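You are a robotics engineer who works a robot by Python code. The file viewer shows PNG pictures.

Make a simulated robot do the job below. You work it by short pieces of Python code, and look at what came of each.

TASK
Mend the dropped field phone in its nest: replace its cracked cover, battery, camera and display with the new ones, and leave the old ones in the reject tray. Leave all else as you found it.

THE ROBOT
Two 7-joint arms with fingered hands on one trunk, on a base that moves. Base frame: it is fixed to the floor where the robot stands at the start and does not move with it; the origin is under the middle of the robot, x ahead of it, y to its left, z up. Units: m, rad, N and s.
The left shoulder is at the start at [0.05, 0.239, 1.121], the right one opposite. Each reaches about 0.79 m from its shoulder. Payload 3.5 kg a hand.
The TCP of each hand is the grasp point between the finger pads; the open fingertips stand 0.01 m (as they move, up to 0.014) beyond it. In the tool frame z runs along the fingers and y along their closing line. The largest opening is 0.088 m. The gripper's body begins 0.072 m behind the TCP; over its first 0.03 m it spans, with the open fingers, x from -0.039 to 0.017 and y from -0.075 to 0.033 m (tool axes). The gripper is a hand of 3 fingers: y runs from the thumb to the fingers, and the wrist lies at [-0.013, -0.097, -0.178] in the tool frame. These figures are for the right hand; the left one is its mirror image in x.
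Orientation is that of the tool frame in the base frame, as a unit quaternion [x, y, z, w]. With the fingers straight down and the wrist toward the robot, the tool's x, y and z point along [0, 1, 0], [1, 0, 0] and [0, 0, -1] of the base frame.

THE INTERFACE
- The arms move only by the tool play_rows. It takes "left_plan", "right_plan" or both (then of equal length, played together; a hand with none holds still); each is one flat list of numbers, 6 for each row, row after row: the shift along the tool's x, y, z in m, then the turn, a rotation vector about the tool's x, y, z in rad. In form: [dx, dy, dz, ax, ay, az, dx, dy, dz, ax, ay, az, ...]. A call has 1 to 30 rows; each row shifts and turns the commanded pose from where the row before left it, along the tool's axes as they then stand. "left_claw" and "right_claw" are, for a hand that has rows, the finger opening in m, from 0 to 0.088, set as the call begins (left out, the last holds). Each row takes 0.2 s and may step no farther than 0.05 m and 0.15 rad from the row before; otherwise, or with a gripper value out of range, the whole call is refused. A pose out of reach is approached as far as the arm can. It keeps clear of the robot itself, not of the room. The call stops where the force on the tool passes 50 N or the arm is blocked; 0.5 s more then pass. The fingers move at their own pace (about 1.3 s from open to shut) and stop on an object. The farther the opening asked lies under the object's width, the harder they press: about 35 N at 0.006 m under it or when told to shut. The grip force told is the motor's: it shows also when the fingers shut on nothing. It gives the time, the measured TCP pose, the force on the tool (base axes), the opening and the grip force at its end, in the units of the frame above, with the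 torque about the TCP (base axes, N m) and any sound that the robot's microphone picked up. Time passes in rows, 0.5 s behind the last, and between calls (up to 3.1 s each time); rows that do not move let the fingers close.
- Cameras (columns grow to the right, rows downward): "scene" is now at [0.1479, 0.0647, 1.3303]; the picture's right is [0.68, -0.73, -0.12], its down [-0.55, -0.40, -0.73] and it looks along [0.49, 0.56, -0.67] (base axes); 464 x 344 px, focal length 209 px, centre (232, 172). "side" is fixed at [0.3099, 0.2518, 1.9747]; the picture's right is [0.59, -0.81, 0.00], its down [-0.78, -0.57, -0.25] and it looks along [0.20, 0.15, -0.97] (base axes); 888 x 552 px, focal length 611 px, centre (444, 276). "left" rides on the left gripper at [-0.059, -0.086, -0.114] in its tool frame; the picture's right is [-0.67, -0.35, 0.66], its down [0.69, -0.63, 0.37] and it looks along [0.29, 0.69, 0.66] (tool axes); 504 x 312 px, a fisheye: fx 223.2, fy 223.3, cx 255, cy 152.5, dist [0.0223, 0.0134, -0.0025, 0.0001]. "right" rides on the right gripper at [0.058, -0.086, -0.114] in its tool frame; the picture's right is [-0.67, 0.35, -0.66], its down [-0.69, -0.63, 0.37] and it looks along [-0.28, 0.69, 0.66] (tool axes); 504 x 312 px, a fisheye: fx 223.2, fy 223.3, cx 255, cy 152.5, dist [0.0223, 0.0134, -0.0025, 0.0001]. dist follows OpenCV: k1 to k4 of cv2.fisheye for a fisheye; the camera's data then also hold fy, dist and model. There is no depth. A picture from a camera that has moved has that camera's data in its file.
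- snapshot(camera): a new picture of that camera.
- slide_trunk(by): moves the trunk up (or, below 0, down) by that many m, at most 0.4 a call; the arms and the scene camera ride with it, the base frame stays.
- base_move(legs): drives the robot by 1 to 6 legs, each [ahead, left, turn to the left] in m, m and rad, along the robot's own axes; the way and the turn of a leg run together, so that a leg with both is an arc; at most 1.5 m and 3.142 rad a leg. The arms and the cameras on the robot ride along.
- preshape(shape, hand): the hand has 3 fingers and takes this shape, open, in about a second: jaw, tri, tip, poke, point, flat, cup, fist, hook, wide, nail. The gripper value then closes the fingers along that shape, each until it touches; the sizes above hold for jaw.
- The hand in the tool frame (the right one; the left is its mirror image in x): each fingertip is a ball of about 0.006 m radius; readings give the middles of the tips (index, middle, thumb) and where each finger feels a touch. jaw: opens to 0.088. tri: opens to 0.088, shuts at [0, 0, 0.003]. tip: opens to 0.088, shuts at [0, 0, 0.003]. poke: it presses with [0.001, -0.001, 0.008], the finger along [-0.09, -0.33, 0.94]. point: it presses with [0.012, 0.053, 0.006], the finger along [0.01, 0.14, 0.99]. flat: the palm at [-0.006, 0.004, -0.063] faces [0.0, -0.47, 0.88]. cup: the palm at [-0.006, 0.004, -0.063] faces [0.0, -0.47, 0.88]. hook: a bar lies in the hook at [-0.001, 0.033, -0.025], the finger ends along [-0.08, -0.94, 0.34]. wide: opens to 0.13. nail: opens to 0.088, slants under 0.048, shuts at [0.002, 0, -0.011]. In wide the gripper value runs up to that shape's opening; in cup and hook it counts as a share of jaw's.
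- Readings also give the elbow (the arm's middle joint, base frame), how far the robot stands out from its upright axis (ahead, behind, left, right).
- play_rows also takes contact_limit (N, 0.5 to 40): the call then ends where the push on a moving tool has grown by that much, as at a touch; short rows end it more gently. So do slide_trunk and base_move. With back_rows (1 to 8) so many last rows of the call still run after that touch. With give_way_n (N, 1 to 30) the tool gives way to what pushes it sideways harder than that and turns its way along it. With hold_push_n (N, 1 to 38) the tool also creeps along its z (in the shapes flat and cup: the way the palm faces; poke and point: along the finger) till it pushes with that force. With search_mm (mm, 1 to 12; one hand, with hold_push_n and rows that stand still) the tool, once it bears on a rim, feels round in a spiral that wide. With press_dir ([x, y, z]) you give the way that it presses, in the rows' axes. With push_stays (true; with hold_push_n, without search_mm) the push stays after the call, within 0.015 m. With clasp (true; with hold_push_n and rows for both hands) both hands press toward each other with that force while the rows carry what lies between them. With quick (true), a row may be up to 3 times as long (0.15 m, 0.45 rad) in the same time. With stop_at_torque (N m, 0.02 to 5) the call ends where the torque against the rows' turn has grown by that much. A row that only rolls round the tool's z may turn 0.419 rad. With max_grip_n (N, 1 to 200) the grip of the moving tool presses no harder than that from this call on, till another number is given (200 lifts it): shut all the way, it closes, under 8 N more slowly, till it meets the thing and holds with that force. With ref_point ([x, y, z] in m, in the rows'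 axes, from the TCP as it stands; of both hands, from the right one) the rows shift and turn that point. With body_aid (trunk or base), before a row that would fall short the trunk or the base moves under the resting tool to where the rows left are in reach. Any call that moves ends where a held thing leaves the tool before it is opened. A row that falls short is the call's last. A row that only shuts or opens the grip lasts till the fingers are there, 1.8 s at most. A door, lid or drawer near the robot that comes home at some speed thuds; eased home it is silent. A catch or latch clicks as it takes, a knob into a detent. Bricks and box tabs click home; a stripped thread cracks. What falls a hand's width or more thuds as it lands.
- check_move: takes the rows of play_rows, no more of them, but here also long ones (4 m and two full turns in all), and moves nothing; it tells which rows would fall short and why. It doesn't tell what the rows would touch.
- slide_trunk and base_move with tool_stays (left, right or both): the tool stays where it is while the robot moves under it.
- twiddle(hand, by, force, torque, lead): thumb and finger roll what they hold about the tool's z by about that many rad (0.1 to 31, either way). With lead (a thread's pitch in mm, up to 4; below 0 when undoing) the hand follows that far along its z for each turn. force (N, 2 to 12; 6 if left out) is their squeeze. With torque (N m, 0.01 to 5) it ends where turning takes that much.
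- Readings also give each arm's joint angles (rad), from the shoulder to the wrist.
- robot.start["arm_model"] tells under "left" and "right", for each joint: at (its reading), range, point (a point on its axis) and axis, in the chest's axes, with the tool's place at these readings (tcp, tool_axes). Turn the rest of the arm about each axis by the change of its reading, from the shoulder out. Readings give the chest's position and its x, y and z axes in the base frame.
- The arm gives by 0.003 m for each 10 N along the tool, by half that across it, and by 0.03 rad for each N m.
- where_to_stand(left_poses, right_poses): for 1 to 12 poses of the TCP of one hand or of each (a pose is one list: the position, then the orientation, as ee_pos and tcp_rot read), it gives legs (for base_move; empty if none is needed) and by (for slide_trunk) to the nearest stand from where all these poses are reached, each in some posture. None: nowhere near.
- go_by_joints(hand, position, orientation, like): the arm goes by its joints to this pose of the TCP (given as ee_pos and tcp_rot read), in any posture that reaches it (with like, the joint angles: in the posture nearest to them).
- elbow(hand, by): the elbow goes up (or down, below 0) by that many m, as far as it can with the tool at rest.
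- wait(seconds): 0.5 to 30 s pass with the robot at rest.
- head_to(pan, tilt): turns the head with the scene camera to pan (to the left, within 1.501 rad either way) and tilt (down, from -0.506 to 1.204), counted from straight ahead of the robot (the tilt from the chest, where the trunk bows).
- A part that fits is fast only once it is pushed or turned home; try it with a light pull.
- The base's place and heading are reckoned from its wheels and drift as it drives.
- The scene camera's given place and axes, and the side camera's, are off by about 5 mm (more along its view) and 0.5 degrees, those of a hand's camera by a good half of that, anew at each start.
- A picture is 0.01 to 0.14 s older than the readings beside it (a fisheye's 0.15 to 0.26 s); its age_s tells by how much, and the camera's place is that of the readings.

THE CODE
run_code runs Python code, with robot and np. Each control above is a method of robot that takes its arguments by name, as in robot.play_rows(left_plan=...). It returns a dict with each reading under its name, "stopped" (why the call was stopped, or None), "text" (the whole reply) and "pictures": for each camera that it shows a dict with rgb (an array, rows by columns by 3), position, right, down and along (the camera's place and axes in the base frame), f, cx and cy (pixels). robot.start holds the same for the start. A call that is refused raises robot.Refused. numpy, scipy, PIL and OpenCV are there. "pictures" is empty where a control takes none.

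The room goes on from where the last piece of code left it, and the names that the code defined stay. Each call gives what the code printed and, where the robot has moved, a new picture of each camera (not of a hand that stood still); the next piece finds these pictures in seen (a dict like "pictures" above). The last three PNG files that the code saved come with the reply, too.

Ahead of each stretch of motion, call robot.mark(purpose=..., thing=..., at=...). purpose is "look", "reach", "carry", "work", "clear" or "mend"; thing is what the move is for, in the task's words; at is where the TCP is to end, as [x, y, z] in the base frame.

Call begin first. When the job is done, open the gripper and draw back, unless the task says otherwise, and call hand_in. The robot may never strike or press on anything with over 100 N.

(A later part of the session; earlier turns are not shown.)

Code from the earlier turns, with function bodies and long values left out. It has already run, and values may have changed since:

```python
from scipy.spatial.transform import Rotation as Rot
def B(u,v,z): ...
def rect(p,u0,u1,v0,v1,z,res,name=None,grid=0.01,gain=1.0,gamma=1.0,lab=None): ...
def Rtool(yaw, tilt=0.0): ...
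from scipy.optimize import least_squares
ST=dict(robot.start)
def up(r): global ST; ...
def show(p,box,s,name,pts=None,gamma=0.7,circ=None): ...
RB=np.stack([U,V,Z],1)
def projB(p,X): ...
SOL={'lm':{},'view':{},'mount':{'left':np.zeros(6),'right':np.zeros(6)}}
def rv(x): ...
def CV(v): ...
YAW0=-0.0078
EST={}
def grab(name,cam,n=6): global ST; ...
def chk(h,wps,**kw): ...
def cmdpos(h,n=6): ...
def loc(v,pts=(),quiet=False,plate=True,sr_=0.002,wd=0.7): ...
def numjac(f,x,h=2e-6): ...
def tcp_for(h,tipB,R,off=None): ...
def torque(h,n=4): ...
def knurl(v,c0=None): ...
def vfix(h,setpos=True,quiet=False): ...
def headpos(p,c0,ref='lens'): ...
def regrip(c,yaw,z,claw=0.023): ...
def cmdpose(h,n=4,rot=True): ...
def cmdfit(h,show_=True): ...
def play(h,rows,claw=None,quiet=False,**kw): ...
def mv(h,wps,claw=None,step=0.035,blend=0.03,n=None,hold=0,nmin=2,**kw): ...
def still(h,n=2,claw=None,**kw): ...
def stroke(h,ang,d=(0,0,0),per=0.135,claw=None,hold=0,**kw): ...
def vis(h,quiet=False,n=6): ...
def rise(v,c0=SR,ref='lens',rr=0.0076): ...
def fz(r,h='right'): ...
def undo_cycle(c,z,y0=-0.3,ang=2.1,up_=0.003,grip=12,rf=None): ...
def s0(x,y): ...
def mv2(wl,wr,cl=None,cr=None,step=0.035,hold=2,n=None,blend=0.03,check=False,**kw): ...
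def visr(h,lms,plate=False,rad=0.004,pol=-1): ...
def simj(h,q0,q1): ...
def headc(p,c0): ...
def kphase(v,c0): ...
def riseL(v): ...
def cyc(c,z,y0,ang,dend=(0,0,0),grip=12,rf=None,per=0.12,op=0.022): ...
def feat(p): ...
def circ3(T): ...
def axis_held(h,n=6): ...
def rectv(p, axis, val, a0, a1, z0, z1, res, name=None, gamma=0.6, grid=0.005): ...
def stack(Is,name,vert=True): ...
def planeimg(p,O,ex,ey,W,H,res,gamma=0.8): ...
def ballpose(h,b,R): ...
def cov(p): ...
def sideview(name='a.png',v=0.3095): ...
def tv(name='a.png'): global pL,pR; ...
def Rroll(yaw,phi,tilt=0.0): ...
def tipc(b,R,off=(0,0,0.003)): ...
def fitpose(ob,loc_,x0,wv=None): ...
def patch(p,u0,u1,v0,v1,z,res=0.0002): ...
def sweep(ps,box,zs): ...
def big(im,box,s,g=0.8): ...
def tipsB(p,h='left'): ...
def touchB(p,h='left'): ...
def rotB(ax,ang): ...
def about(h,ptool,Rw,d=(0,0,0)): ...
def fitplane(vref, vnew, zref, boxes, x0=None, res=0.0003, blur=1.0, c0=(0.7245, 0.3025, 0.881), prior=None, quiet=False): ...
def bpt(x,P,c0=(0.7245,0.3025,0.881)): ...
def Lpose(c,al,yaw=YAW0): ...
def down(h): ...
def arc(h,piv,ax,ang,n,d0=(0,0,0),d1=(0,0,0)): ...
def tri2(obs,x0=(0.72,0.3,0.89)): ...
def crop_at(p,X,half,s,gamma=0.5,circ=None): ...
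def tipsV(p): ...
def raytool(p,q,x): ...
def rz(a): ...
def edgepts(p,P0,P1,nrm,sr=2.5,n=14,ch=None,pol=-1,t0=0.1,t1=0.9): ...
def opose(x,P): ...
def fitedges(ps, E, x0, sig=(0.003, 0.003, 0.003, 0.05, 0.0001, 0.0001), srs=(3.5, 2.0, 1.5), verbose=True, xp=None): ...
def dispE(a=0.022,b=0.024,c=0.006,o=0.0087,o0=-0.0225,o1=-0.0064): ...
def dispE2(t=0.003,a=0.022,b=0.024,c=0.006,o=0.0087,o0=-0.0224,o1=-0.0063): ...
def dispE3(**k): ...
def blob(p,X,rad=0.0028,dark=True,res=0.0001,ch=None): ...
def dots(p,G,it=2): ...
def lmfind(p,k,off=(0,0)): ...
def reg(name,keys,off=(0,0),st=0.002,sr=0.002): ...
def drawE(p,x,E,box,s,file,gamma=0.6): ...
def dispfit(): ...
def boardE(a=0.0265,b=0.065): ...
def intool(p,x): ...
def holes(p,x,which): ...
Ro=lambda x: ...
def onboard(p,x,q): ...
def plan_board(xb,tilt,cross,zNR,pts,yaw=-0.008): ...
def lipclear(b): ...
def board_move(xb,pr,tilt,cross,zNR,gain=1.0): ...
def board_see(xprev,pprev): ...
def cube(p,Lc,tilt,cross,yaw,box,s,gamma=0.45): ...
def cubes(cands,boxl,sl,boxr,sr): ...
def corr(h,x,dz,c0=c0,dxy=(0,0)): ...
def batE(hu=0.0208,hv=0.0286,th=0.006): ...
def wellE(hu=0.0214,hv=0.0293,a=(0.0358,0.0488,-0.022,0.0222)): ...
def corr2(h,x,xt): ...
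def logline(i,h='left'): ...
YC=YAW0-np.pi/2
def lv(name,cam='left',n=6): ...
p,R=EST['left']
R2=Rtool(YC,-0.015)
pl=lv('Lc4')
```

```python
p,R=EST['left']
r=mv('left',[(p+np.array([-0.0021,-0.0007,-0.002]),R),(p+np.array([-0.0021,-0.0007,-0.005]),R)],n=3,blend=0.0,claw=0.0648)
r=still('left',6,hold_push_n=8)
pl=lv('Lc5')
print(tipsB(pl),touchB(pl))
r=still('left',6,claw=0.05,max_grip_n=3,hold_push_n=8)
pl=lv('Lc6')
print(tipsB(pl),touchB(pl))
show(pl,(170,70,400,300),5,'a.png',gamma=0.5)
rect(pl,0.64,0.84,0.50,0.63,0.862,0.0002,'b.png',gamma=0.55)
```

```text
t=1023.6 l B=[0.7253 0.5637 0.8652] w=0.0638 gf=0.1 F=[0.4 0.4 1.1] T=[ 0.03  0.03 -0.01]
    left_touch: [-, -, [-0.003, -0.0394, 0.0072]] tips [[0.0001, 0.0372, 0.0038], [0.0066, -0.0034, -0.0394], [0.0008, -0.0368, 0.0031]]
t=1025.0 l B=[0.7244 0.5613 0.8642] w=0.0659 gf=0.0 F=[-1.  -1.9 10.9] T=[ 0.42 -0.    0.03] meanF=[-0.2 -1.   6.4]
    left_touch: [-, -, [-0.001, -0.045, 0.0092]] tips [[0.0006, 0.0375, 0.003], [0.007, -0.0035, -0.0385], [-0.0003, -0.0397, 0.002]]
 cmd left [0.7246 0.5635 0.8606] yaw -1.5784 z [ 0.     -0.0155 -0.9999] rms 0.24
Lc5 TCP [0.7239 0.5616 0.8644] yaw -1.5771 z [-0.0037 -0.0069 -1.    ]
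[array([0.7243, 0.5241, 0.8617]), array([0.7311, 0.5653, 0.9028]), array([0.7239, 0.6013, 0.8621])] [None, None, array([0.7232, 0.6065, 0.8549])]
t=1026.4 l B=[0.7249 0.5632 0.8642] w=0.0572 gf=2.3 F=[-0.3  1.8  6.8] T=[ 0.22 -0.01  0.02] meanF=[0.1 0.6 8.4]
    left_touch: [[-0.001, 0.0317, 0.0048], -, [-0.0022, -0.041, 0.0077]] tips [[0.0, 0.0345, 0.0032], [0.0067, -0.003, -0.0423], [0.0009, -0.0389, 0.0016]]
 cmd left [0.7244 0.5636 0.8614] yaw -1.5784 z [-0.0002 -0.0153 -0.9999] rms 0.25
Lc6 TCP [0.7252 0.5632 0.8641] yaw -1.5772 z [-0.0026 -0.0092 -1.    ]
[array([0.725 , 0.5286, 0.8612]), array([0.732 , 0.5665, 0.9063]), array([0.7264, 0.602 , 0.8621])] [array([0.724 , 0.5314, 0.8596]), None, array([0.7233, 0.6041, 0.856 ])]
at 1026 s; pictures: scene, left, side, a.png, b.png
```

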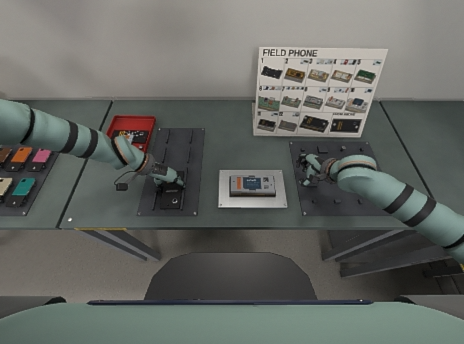

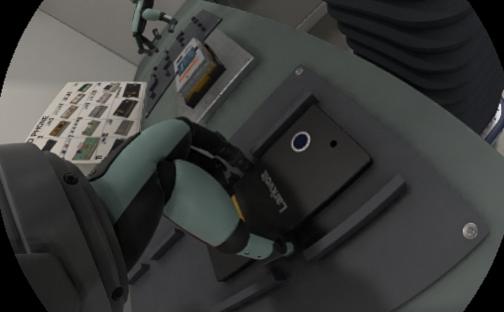

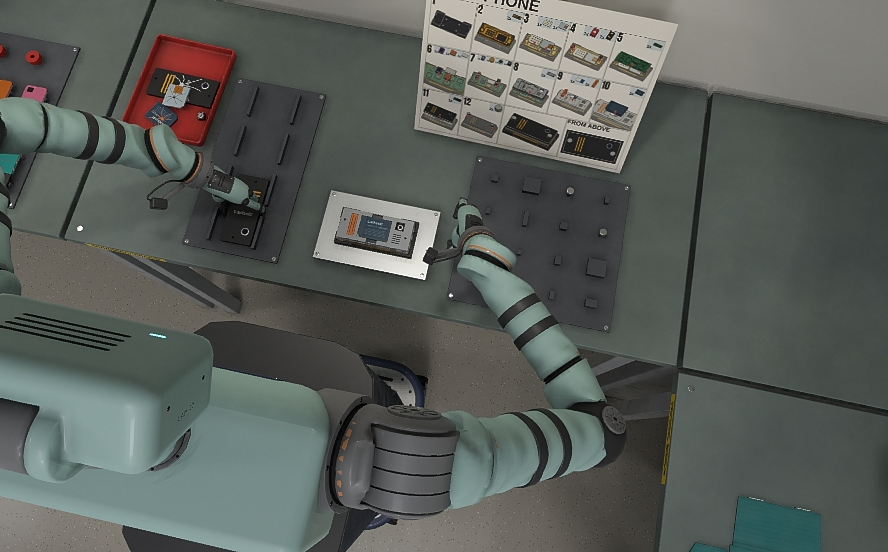

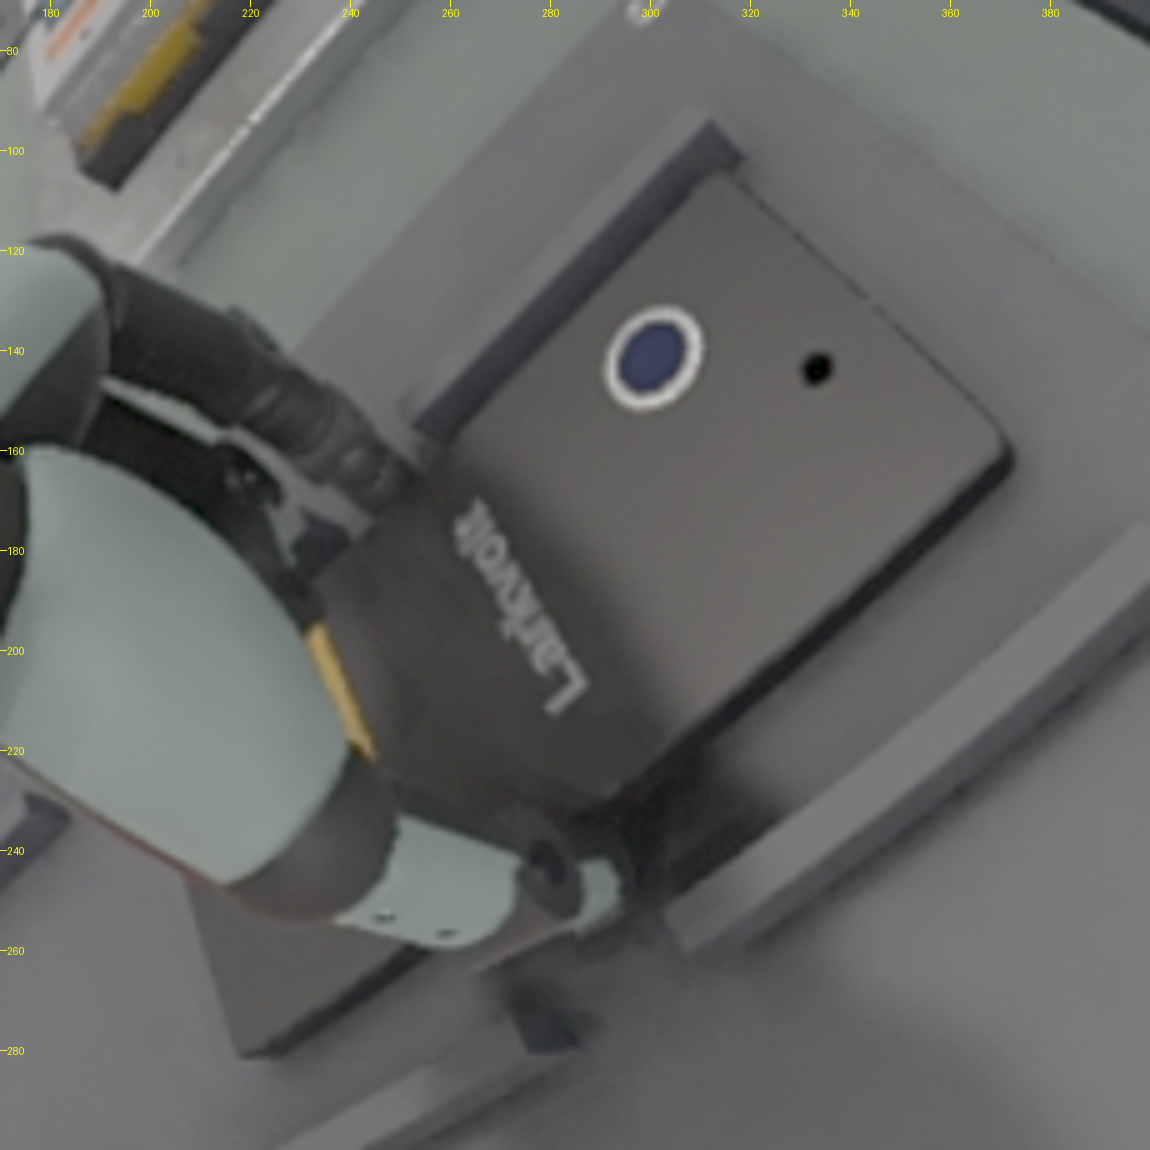

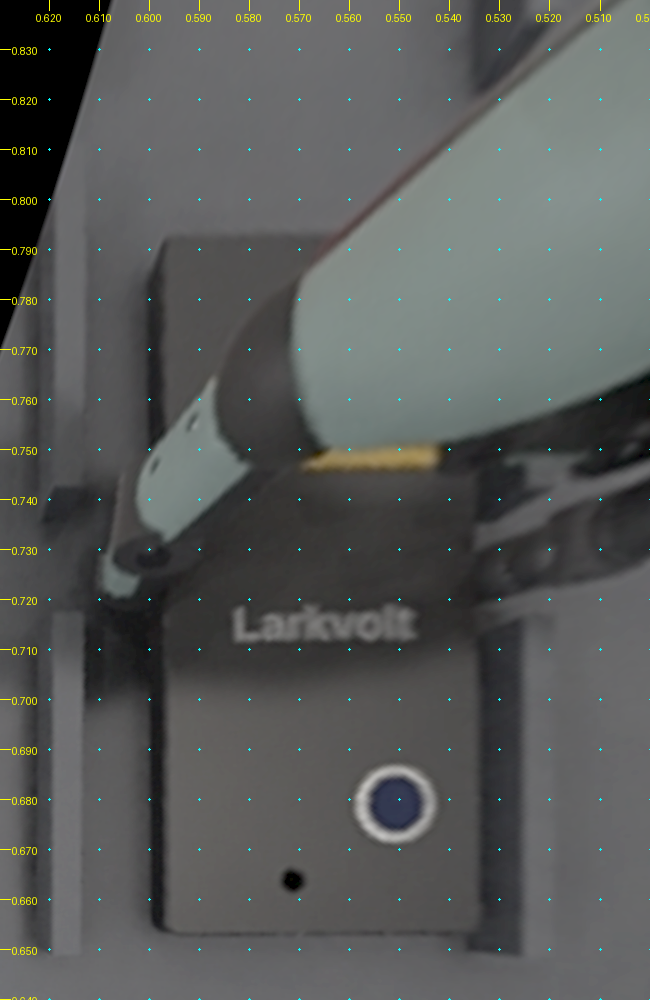

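```python
def cover_in_tool(p,x,c0):
    Rb=Rot.from_rotvec(x[3:]).as_matrix(); out=[]
    for P in ([0,0,0],[0,-0.031,0],[0,0.031,0],[-0.07,0,0]):
        Y=np.array(c0)+x[:3]+Rb@np.array(P); out.append(np.round(p['tR'].T@(RB@Y-p['tp'])*1e3,2))
    return out
cc0=np.array([0.7232,0.5658,0.862])
CB=[(0.668,0.690,0.540,0.562,0.862),(0.658,0.670,0.565,0.578,0.862),(0.709,0.721,0.544,0.586,0.862),(0.744,0.750,0.541,0.565,0.862)]
print(cover_in_tool(CV('Lc6'),np.zeros(6),cc0))
p,R=EST['left']
robot.mark(purpose='carry',thing='new cover',at=list(B(0.725,0.303,0.905)))
r=mv('left',[(np.array([p[0],p[1]+0.001,0.8705]),R)],n=4,hold=1,blend=0.0)
pl=lv('Lc7',n=4)
x=fitplane('Lc6','Lc7',0.862,CB,np.array([0,0,0.005,0,0,0]),c0=cc0)
print(cover_in_tool(pl,x,cc0))
show(pl,(170,70,400,300),5,'a.png',gamma=0.5)
```

```text
[array([-2.03, -2.66,  2.06]), array([-1.83, 28.34,  2.35]), array([ -2.23, -33.66,   1.77]), array([-72.03,  -2.21,   2.24])]
t=1027.5 l B=[0.724  0.5628 0.8704] w=0.0572 gf=2.9 F=[0.2 0.5 0.4] T=[ 0.01 -0.    0.02]
    left_touch: [[-0.0001, 0.0292, 0.0024], -, [-0.0004, -0.0331, 0.0024]] tips [[0.0, 0.0345, 0.0032], [0.0067, -0.0024, -0.0442], [-0.0005, -0.0368, 0.003]]
Lc7 TCP [0.7239 0.5629 0.8706] yaw -1.5779 z [-0.0024 -0.0175 -0.9998]
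Lc7 d mm [-1.38 -1.08  6.03] rot [-0.0083 -0.0319 -0.006 ] rms 0.10
[array([-2.08, -1.83,  2.55]), array([-2.05, 29.17,  2.84]), array([ -2.11, -32.83,   2.25]), array([-72.04,  -1.78,   4.94])]
at 1028 s; pictures: scene, left, side, a.png
```

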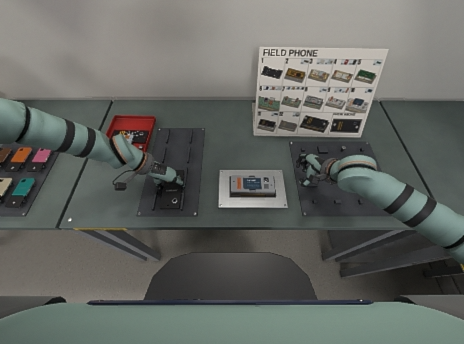

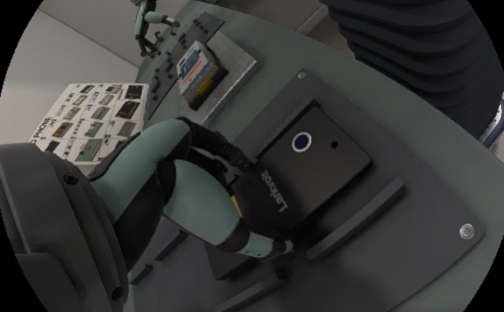

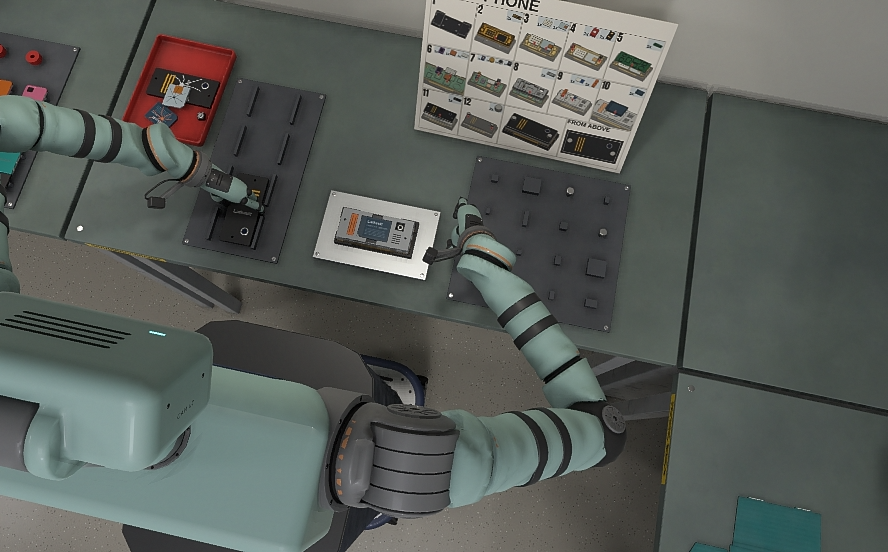

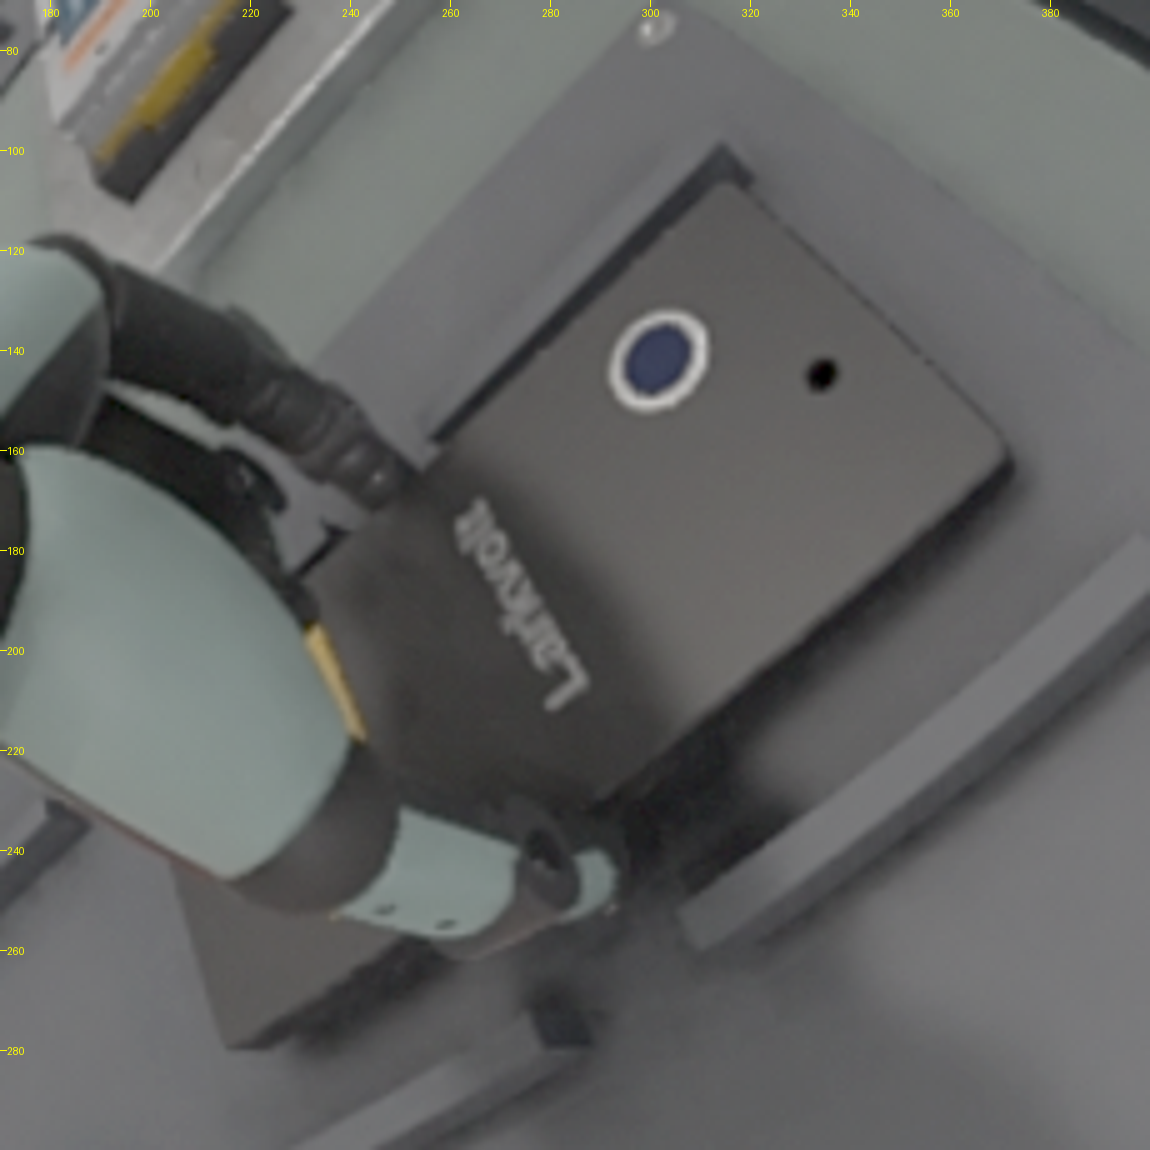

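```python
r=up(robot.wait(seconds=0.8)); print(r['time_s'],r['left_grip_width'],r.get('left_touch'))
pl=lv('Lc8',n=4)
x8=fitplane('Lc6','Lc8',0.862,CB,x,c0=cc0)
print(cover_in_tool(pl,x8,cc0))
```

```text
1028.3 0.0572 [[-0.0004, 0.0291, 0.0032], None, [-0.0002, -0.033, 0.0032]]
Lc8 TCP [0.7238 0.5629 0.8705] yaw -1.5779 z [-0.0029 -0.0178 -0.9998]
Lc8 d mm [-1.45 -1.06  5.97] rot [-0.0081 -0.0281 -0.0058] rms 0.10
[array([-2.08, -1.84,  2.5 ]), array([-2.04, 29.15,  2.81]), array([ -2.11, -32.84,   2.2 ]), array([-72.04,  -1.78,   4.67])]
at 1028 s; pictures: scene, side
```

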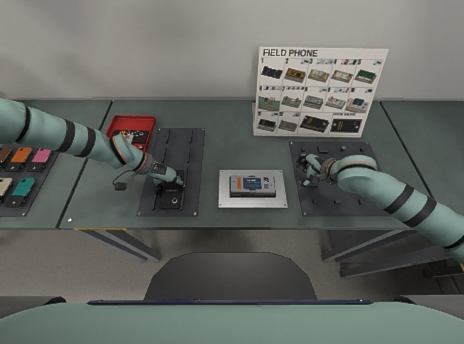

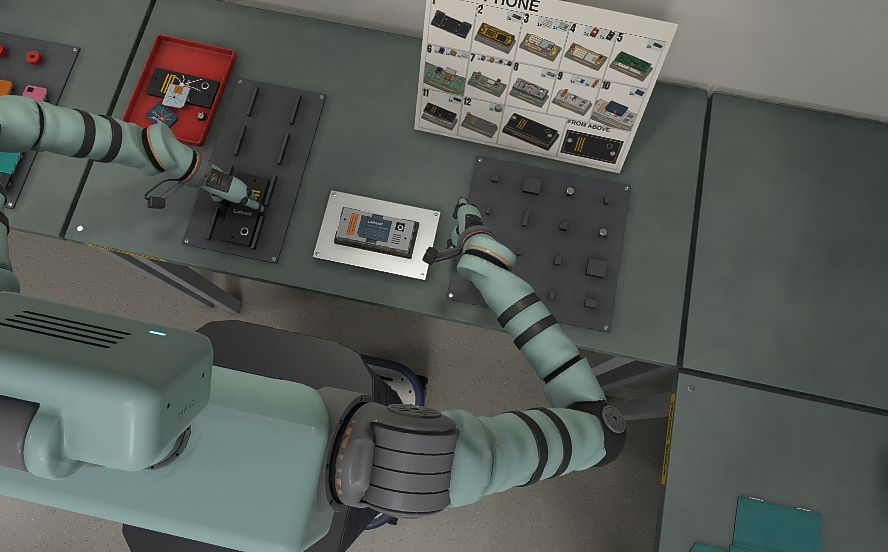

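```python
p,R=EST['left']
Rf=Rroll(YAW0,-0.031,-0.01)
w=[(np.array([p[0],p[1],0.893]),R),(np.array([0.726,0.52,0.914]),Rroll(YC+0.4,-0.01,-0.013)),(np.array([0.7268,0.34,0.917]),Rroll(YAW0-0.05,-0.031,-0.01)),(np.array([0.7268,0.3053,0.9105]),Rf)]
chk('left',w,n=22,blend=0.025)
r=mv('left',w,n=22,hold=3,blend=0.025)
pl=vis('left'); pr=vis('right')
show(pl,(170,70,400,300),5,'a.png',gamma=0.6)
show(pr,(0,50,240,260),5,'b.png')
```

```text
every row is in reach
left fingertips at the last pose, as now bent (base frame): [[0.568, 0.59, 0.908], [0.531, 0.583, 0.954], [0.504, 0.562, 0.907]]
t=1032.7 l B=[0.7269 0.3639 0.9153] w=0.0466 gf=2.9 F=[-0.7  0.9 -0.1] T=[0.01 0.01 0.01]
  > stopped in row 20 (left hand): the held thing left the tool; the commanded pose is now the measured one
 cmd left [0.7266 0.364  0.9162] yaw -0.1997 z [ 0.0047 -0.0336 -0.9994] rms 0.22
Lv282 n [50, 30, 50, 10] res [-0.04, 0.03, -0.03, 0.02] dv [ 1.03 -1.84  0.72] [-0.5  3.1  0.9] TCP [0.7277 0.3621 0.9165] yaw -0.1951 z [-0.0022 -0.0352 -0.9994]
   err vs cmd [ 1.1 -2.   0.2]
Rv283 n [35, 50, 50, 17] res [-0.03, -0.01, -0.03, 0.14] dv [ 0.43 -1.65 -0.39] [ 0.9 -0.4  2.7] TCP [0.7432 0.1598 0.9159] yaw -0.0076 z [ 0.0029  0.3412 -0.94  ]
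   err vs cmd [ 1.2 -0.2  0.9]
at 1033 s; pictures: scene, left, side, a.png, b.png
```

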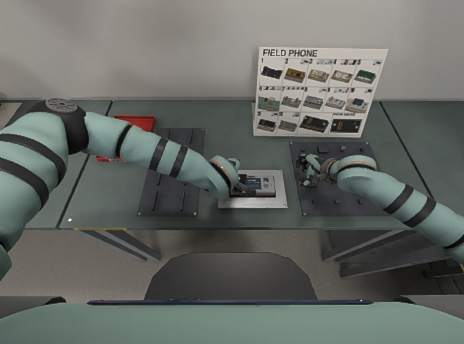

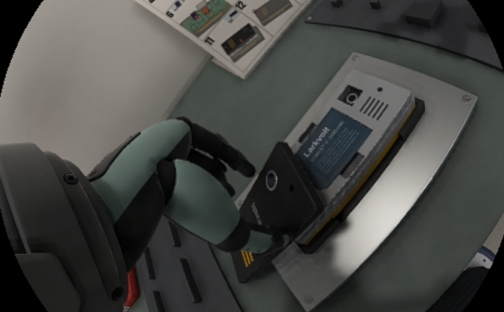

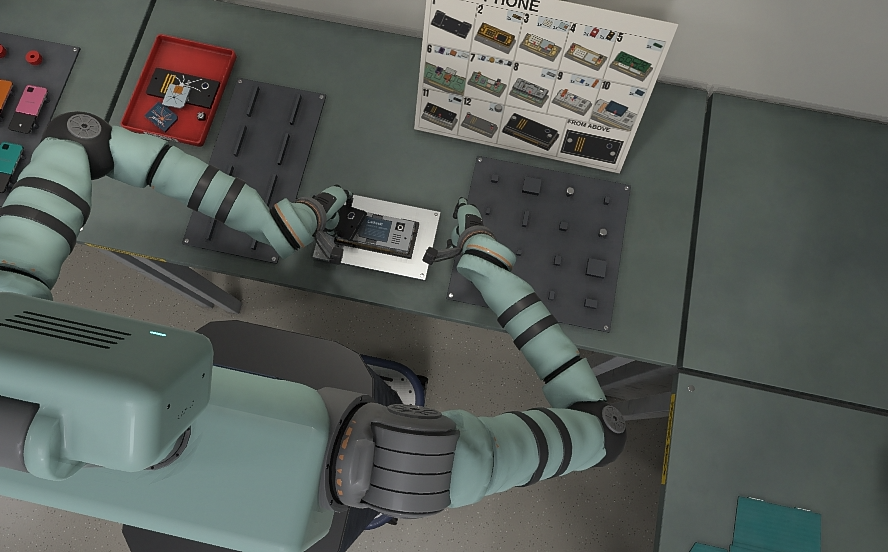

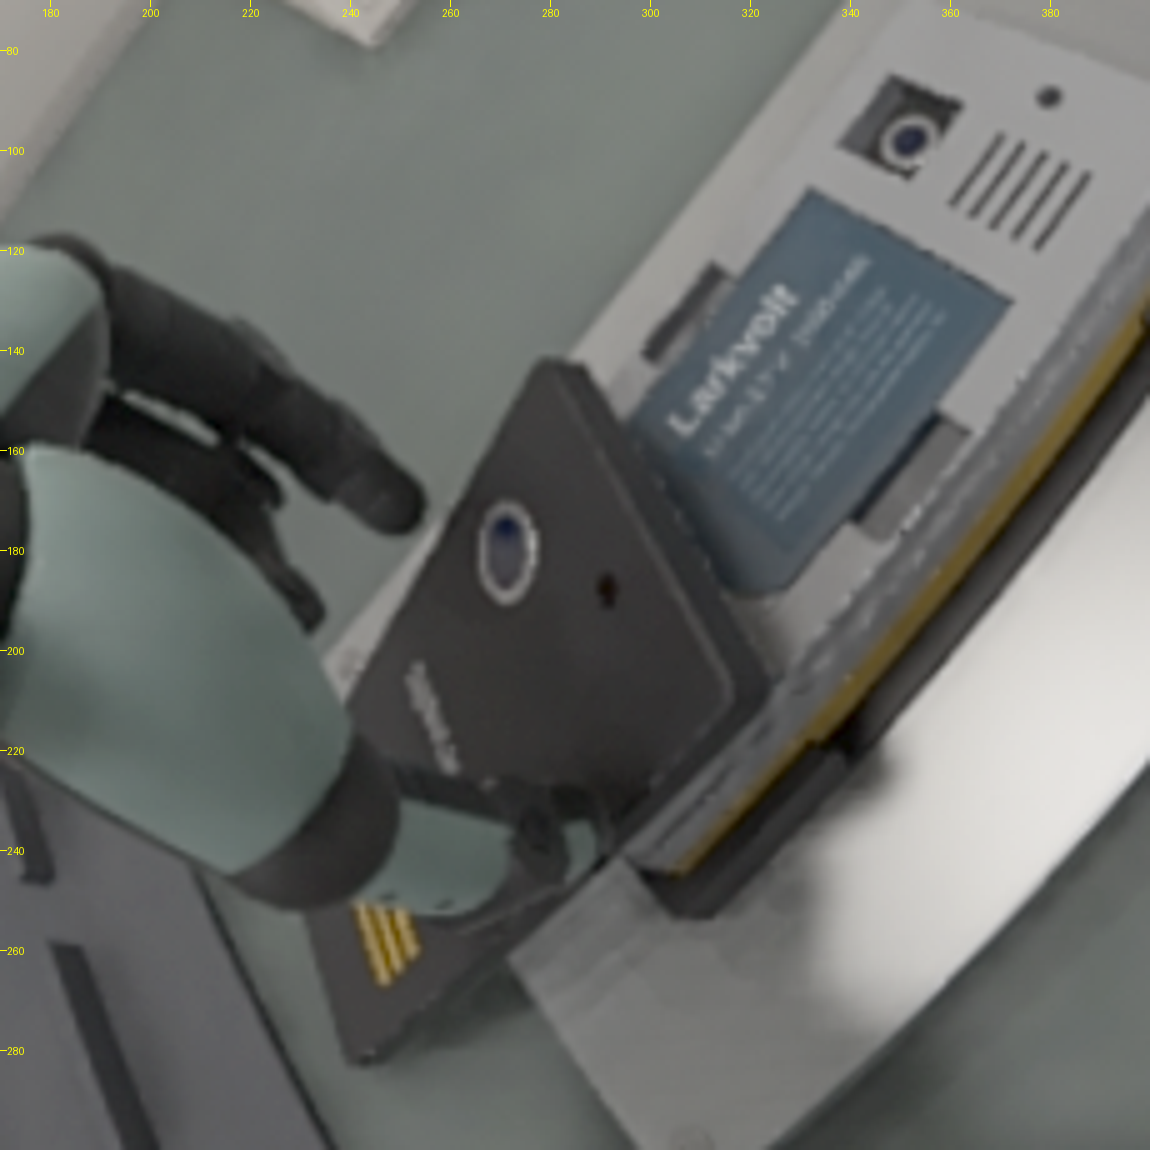

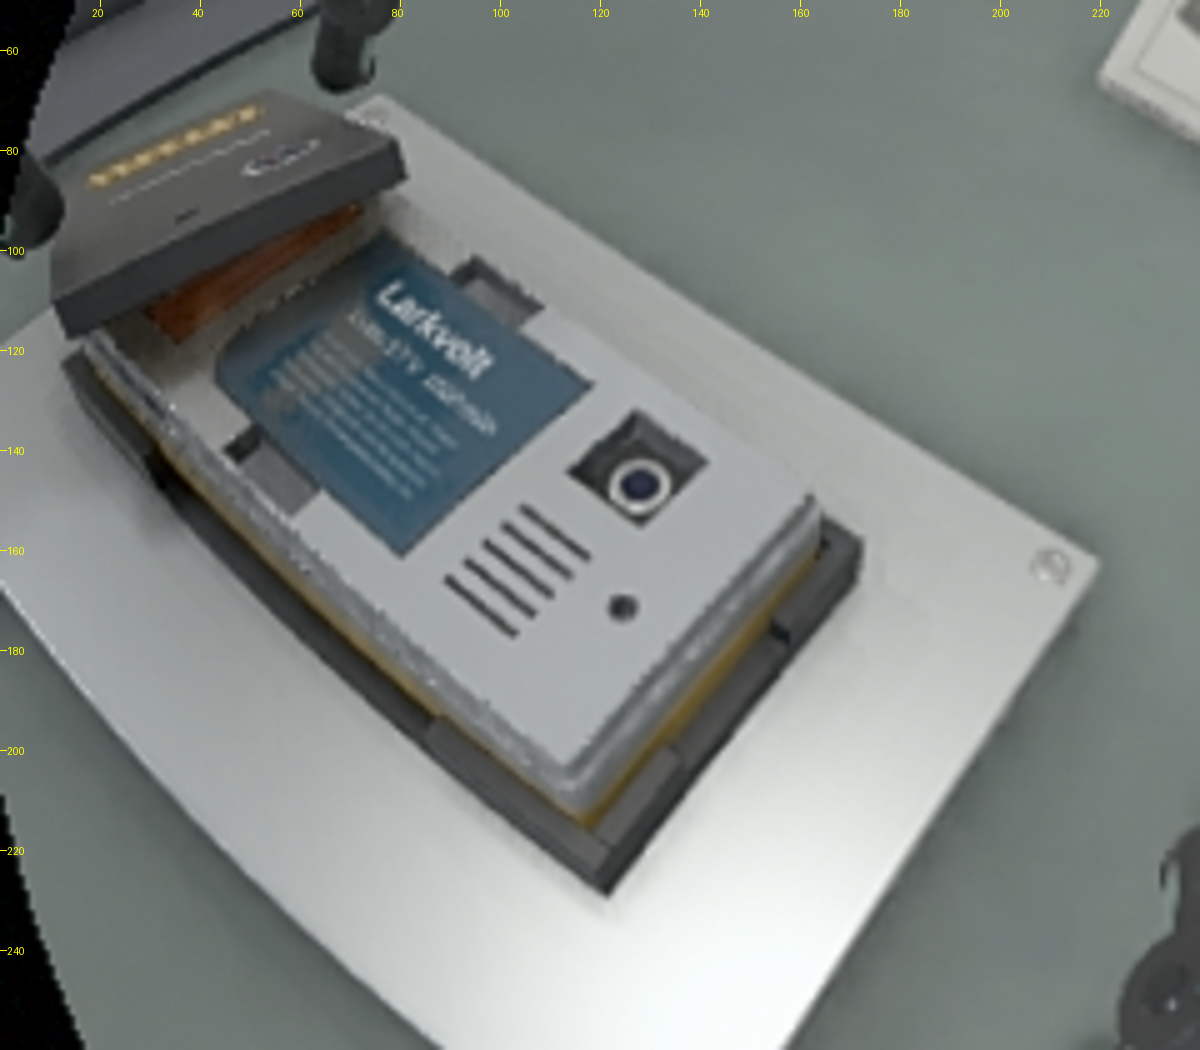

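```python
grab('Sx','side',4); SOL['view'].setdefault('Sx',np.zeros(6)); ps=CV('Sx')
# cover model (x: across, +u when seated; y: along, +v when seated), top plane z=0
hw,hl=0.031,0.070
COV=dict(hole_r=(-0.0062,-0.060,0),lens=(0.0146,-0.0447,0),hole_l=(0.0062,0.060,0))
obs=[(pl,(-0.0062,-0.060,0),(170+607/5,70+590/5)),(pl,(0.0146,-0.0447,0),(170+507/5,70+553/5)),
     (pr,(-0.0062,-0.060,0),(186/5,50+216/5)),(pr,(0.0146,-0.0447,0),(280/5,50+157/5)),
     (pl,(-0.0225,0.0245,0),(170+416/5,70+956/5)),(pl,(-0.0225,0.0387,0),(170+383/5,70+984/5)),
     (pr,(-0.0225,0.0316,0),(88/5,50+182/5)),(pr,(0.0225,0.0316,0),(262/5,50+110/5)),
     (pl,(0.030,-0.069,0),(170+545/5,70+359/5)),(pl,(-0.030,-0.069,0),(170+731/5,70+695/5)),(pl,(-0.030,0.069,0),(170+352/5,70+1058/5)),
     (pr,(0.030,-0.069,0),(393/5,50+139/5)),(pr,(-0.030,-0.069,0),(55/5,50+298/5)),(pr,(0.030,0.069,0),(268/5,50+92/5))]
f=lambda x:np.concatenate([projB(p,opose(x,P))-np.array(q) for p,P,q in obs])
s=least_squares(f,[0.725,0.40,0.885,-0.2,-0.4,0],jac=lambda x:numjac(f,x),loss='soft_l1'); xc=s.x
print(xc,np.round(s.fun,1)); print(Ro(xc))
EC=[((hw,-hl,0),(hw,hl,0)),((-hw,-hl,0),(-hw,hl,0)),((-hw,-hl,0),(hw,-hl,0)),((-hw,hl,0),(hw,hl,0)),((-hw,-hl,-0.0065),(hw,-hl,-0.0065)),((-hw,-hl,-0.0065),(-hw,hl,-0.0065))]
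drawE(pl,xc,EC,(200,120,360,300),6,'a.png'); drawE(pr,xc,EC,(0,50,110,140),9,'b.png')
for P in [(hw,-hl,-0.0065),(-hw,-hl,-0.0065),(hw,hl,-0.0065),(-hw,hl,-0.0065),(hw,0,-0.0035),(-hw,0,-0.0035)]: print(P,np.round(opose(xc,P),4))
```

```text
[ 0.7339  0.3922  0.8874 -0.2705 -0.4418  0.1067] [ 0.9 -0.1  0.2 -1.2 -0.1  0.5  0.8  0.2 -0.2  0.3  0.9  0.2  0.1  1.2  0.5 -0.  -1.1 -0.2 -0.4  0.6 -1.   2.  -0.  -0.  -0.2 -0.4  0.6 -0.6]
[[ 0.9644  0.2434  0.1031]
 [-0.2639  0.865   0.4268]
 [ 0.0147 -0.4388  0.8985]]
(0.031, -0.07, -0.0065) [0.7461 0.3207 0.9128]
(-0.031, -0.07, -0.0065) [0.6863 0.337  0.9119]
(0.031, 0.07, -0.0065) [0.7802 0.4418 0.8513]
(-0.031, 0.07, -0.0065) [0.7204 0.4581 0.8504]
(0.031, 0, -0.0035) [0.7634 0.3825 0.8848]
(-0.031, 0, -0.0035) [0.7036 0.3988 0.8838]
at 1033 s; pictures: a.png, b.png
```

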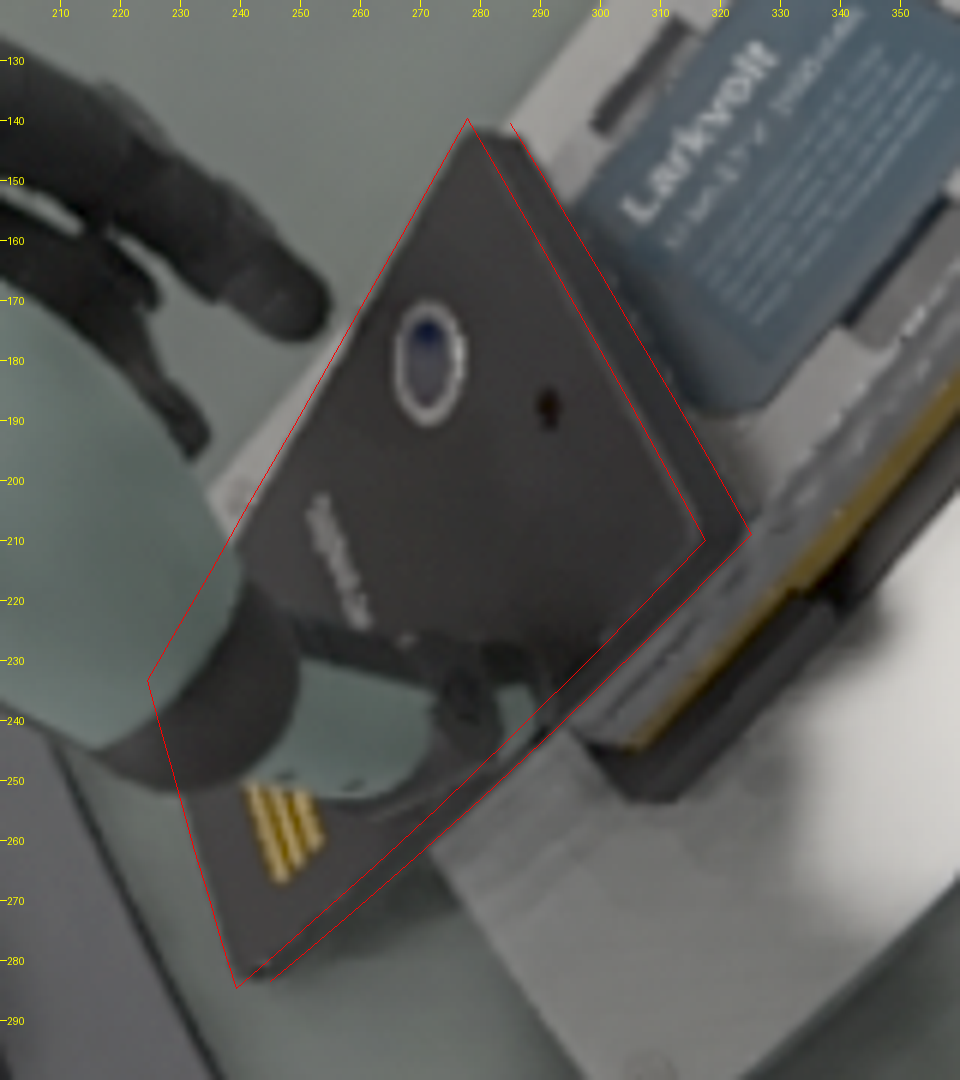

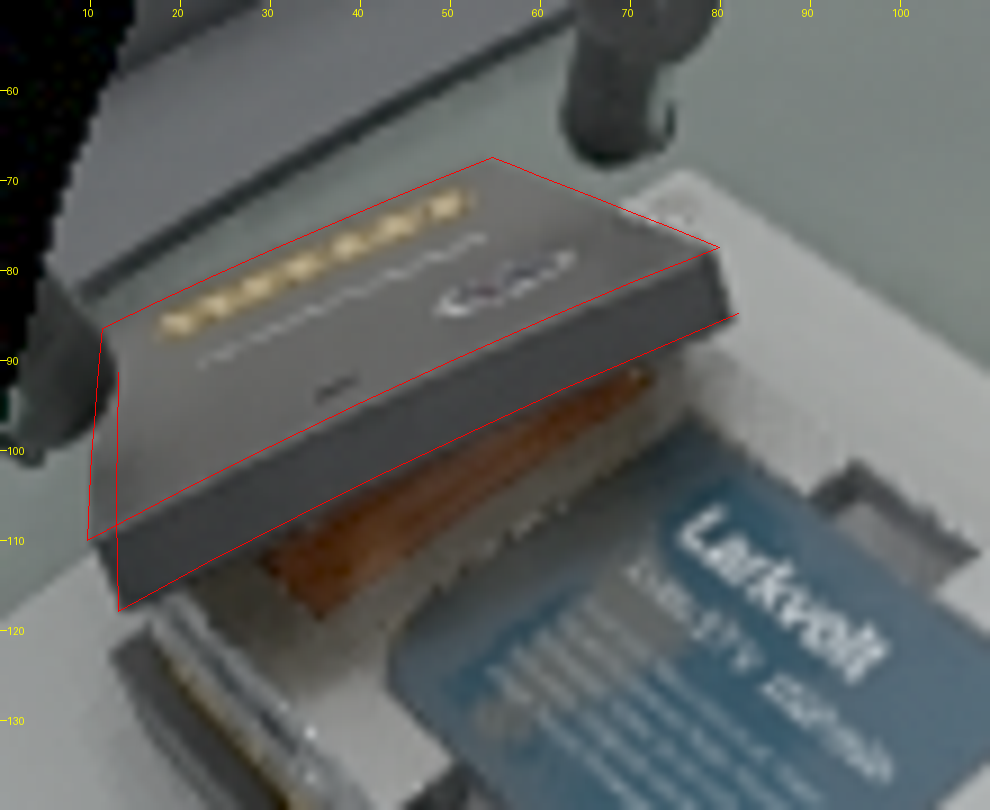

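```python
A=Ro(xc); Rc=RB@np.stack([A[:,1],A[:,0],-A[:,2]],1)
Gc=xc[:3]-0.0005*A[:,1]-0.0005*A[:,2]
pre=Gc+0.028*A[:,2]
print(Gc,pre)
chk('left',[(pre,Rc),(Gc,Rc)],step=0.02,blend=0.0)
robot.mark(purpose='mend',thing='new cover',at=list(B(*Gc)))
p,R=EST['left']
r=mv('left',[(pre+np.array([0,0,0.004]),Rc)],claw=0.079,n=7,blend=0.0)
r=up(robot.preshape(shape='jaw',hand='left')); cmdfit('left')
r=mv('left',[(Gc+0.012*A[:,2],Rc)],claw=0.076,n=4,hold=3,blend=0.0)
pl=vis('left'); pr=vis('right')
drawE(pl,xc,EC,(170,70,400,300),5,'a.png'); drawE(pr,xc,EC,(0,30,130,140),8,'b.png')
print(intool(pl,xc)); print(ST['left_fingertips'])
```

```text
[0.7337 0.3915 0.8872] [0.7366 0.4035 0.9124]
every row is in reach
left fingertips at the last pose, as now bent (base frame): [[0.537, 0.66, 0.884], [0.502, 0.681, 0.921], [0.478, 0.652, 0.884]]
t=1034.5 l B=[0.7368 0.4051 0.918 ] w=0.0772 gf=0.1 F=[ 0.3 -0.1 -0.4] T=[-0.01  0.    0.03]
 cmd left [0.7368 0.4035 0.9162] yaw -0.2670 z [-0.1035 -0.4267 -0.8985] rms 0.36
t=1038.5 l B=[0.7353 0.3963 0.8991] w=0.0745 gf=0.0 F=[0.7 0.6 0.1] T=[-0.01 -0.01  0.03] meanF=[ 0.  -0.2  0.1]
Lv284 n [50, 36, 50, 5] res [-0.05, 0.13, -0.06, 0.51] dv [ 1.53 -0.37 -0.57] [-1.1  2.6 -0.4] TCP [0.737  0.3957 0.899 ] yaw -0.2686 z [-0.1046 -0.4308 -0.8964]
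   err vs cmd [ 2.  -0.9  1. ]
Rv285 n [36, 50, 50, 15] res [-0.03, 0.0, 0.02, 0.05] dv [ 0.24  0.15 -0.1 ] [ 0.2 -0.4  2.7] TCP [0.7431 0.161  0.916 ] yaw -0.0077 z [ 0.0027  0.3407 -0.9402]
   err vs cmd [1.1 1.  1. ]
(array([ 1.3, -2.2, 12.2]), array([ 1.   , -0.001, -0.005]), array([ 0.002,  1.   , -0.   ]))
[[-0.0045, 0.0438, 0.0027], [0.0099, 0.0436, 0.0033], [0.0003, -0.0445, 0.0027]]
at 1038 s; pictures: scene, left, side, a.png, b.png
```

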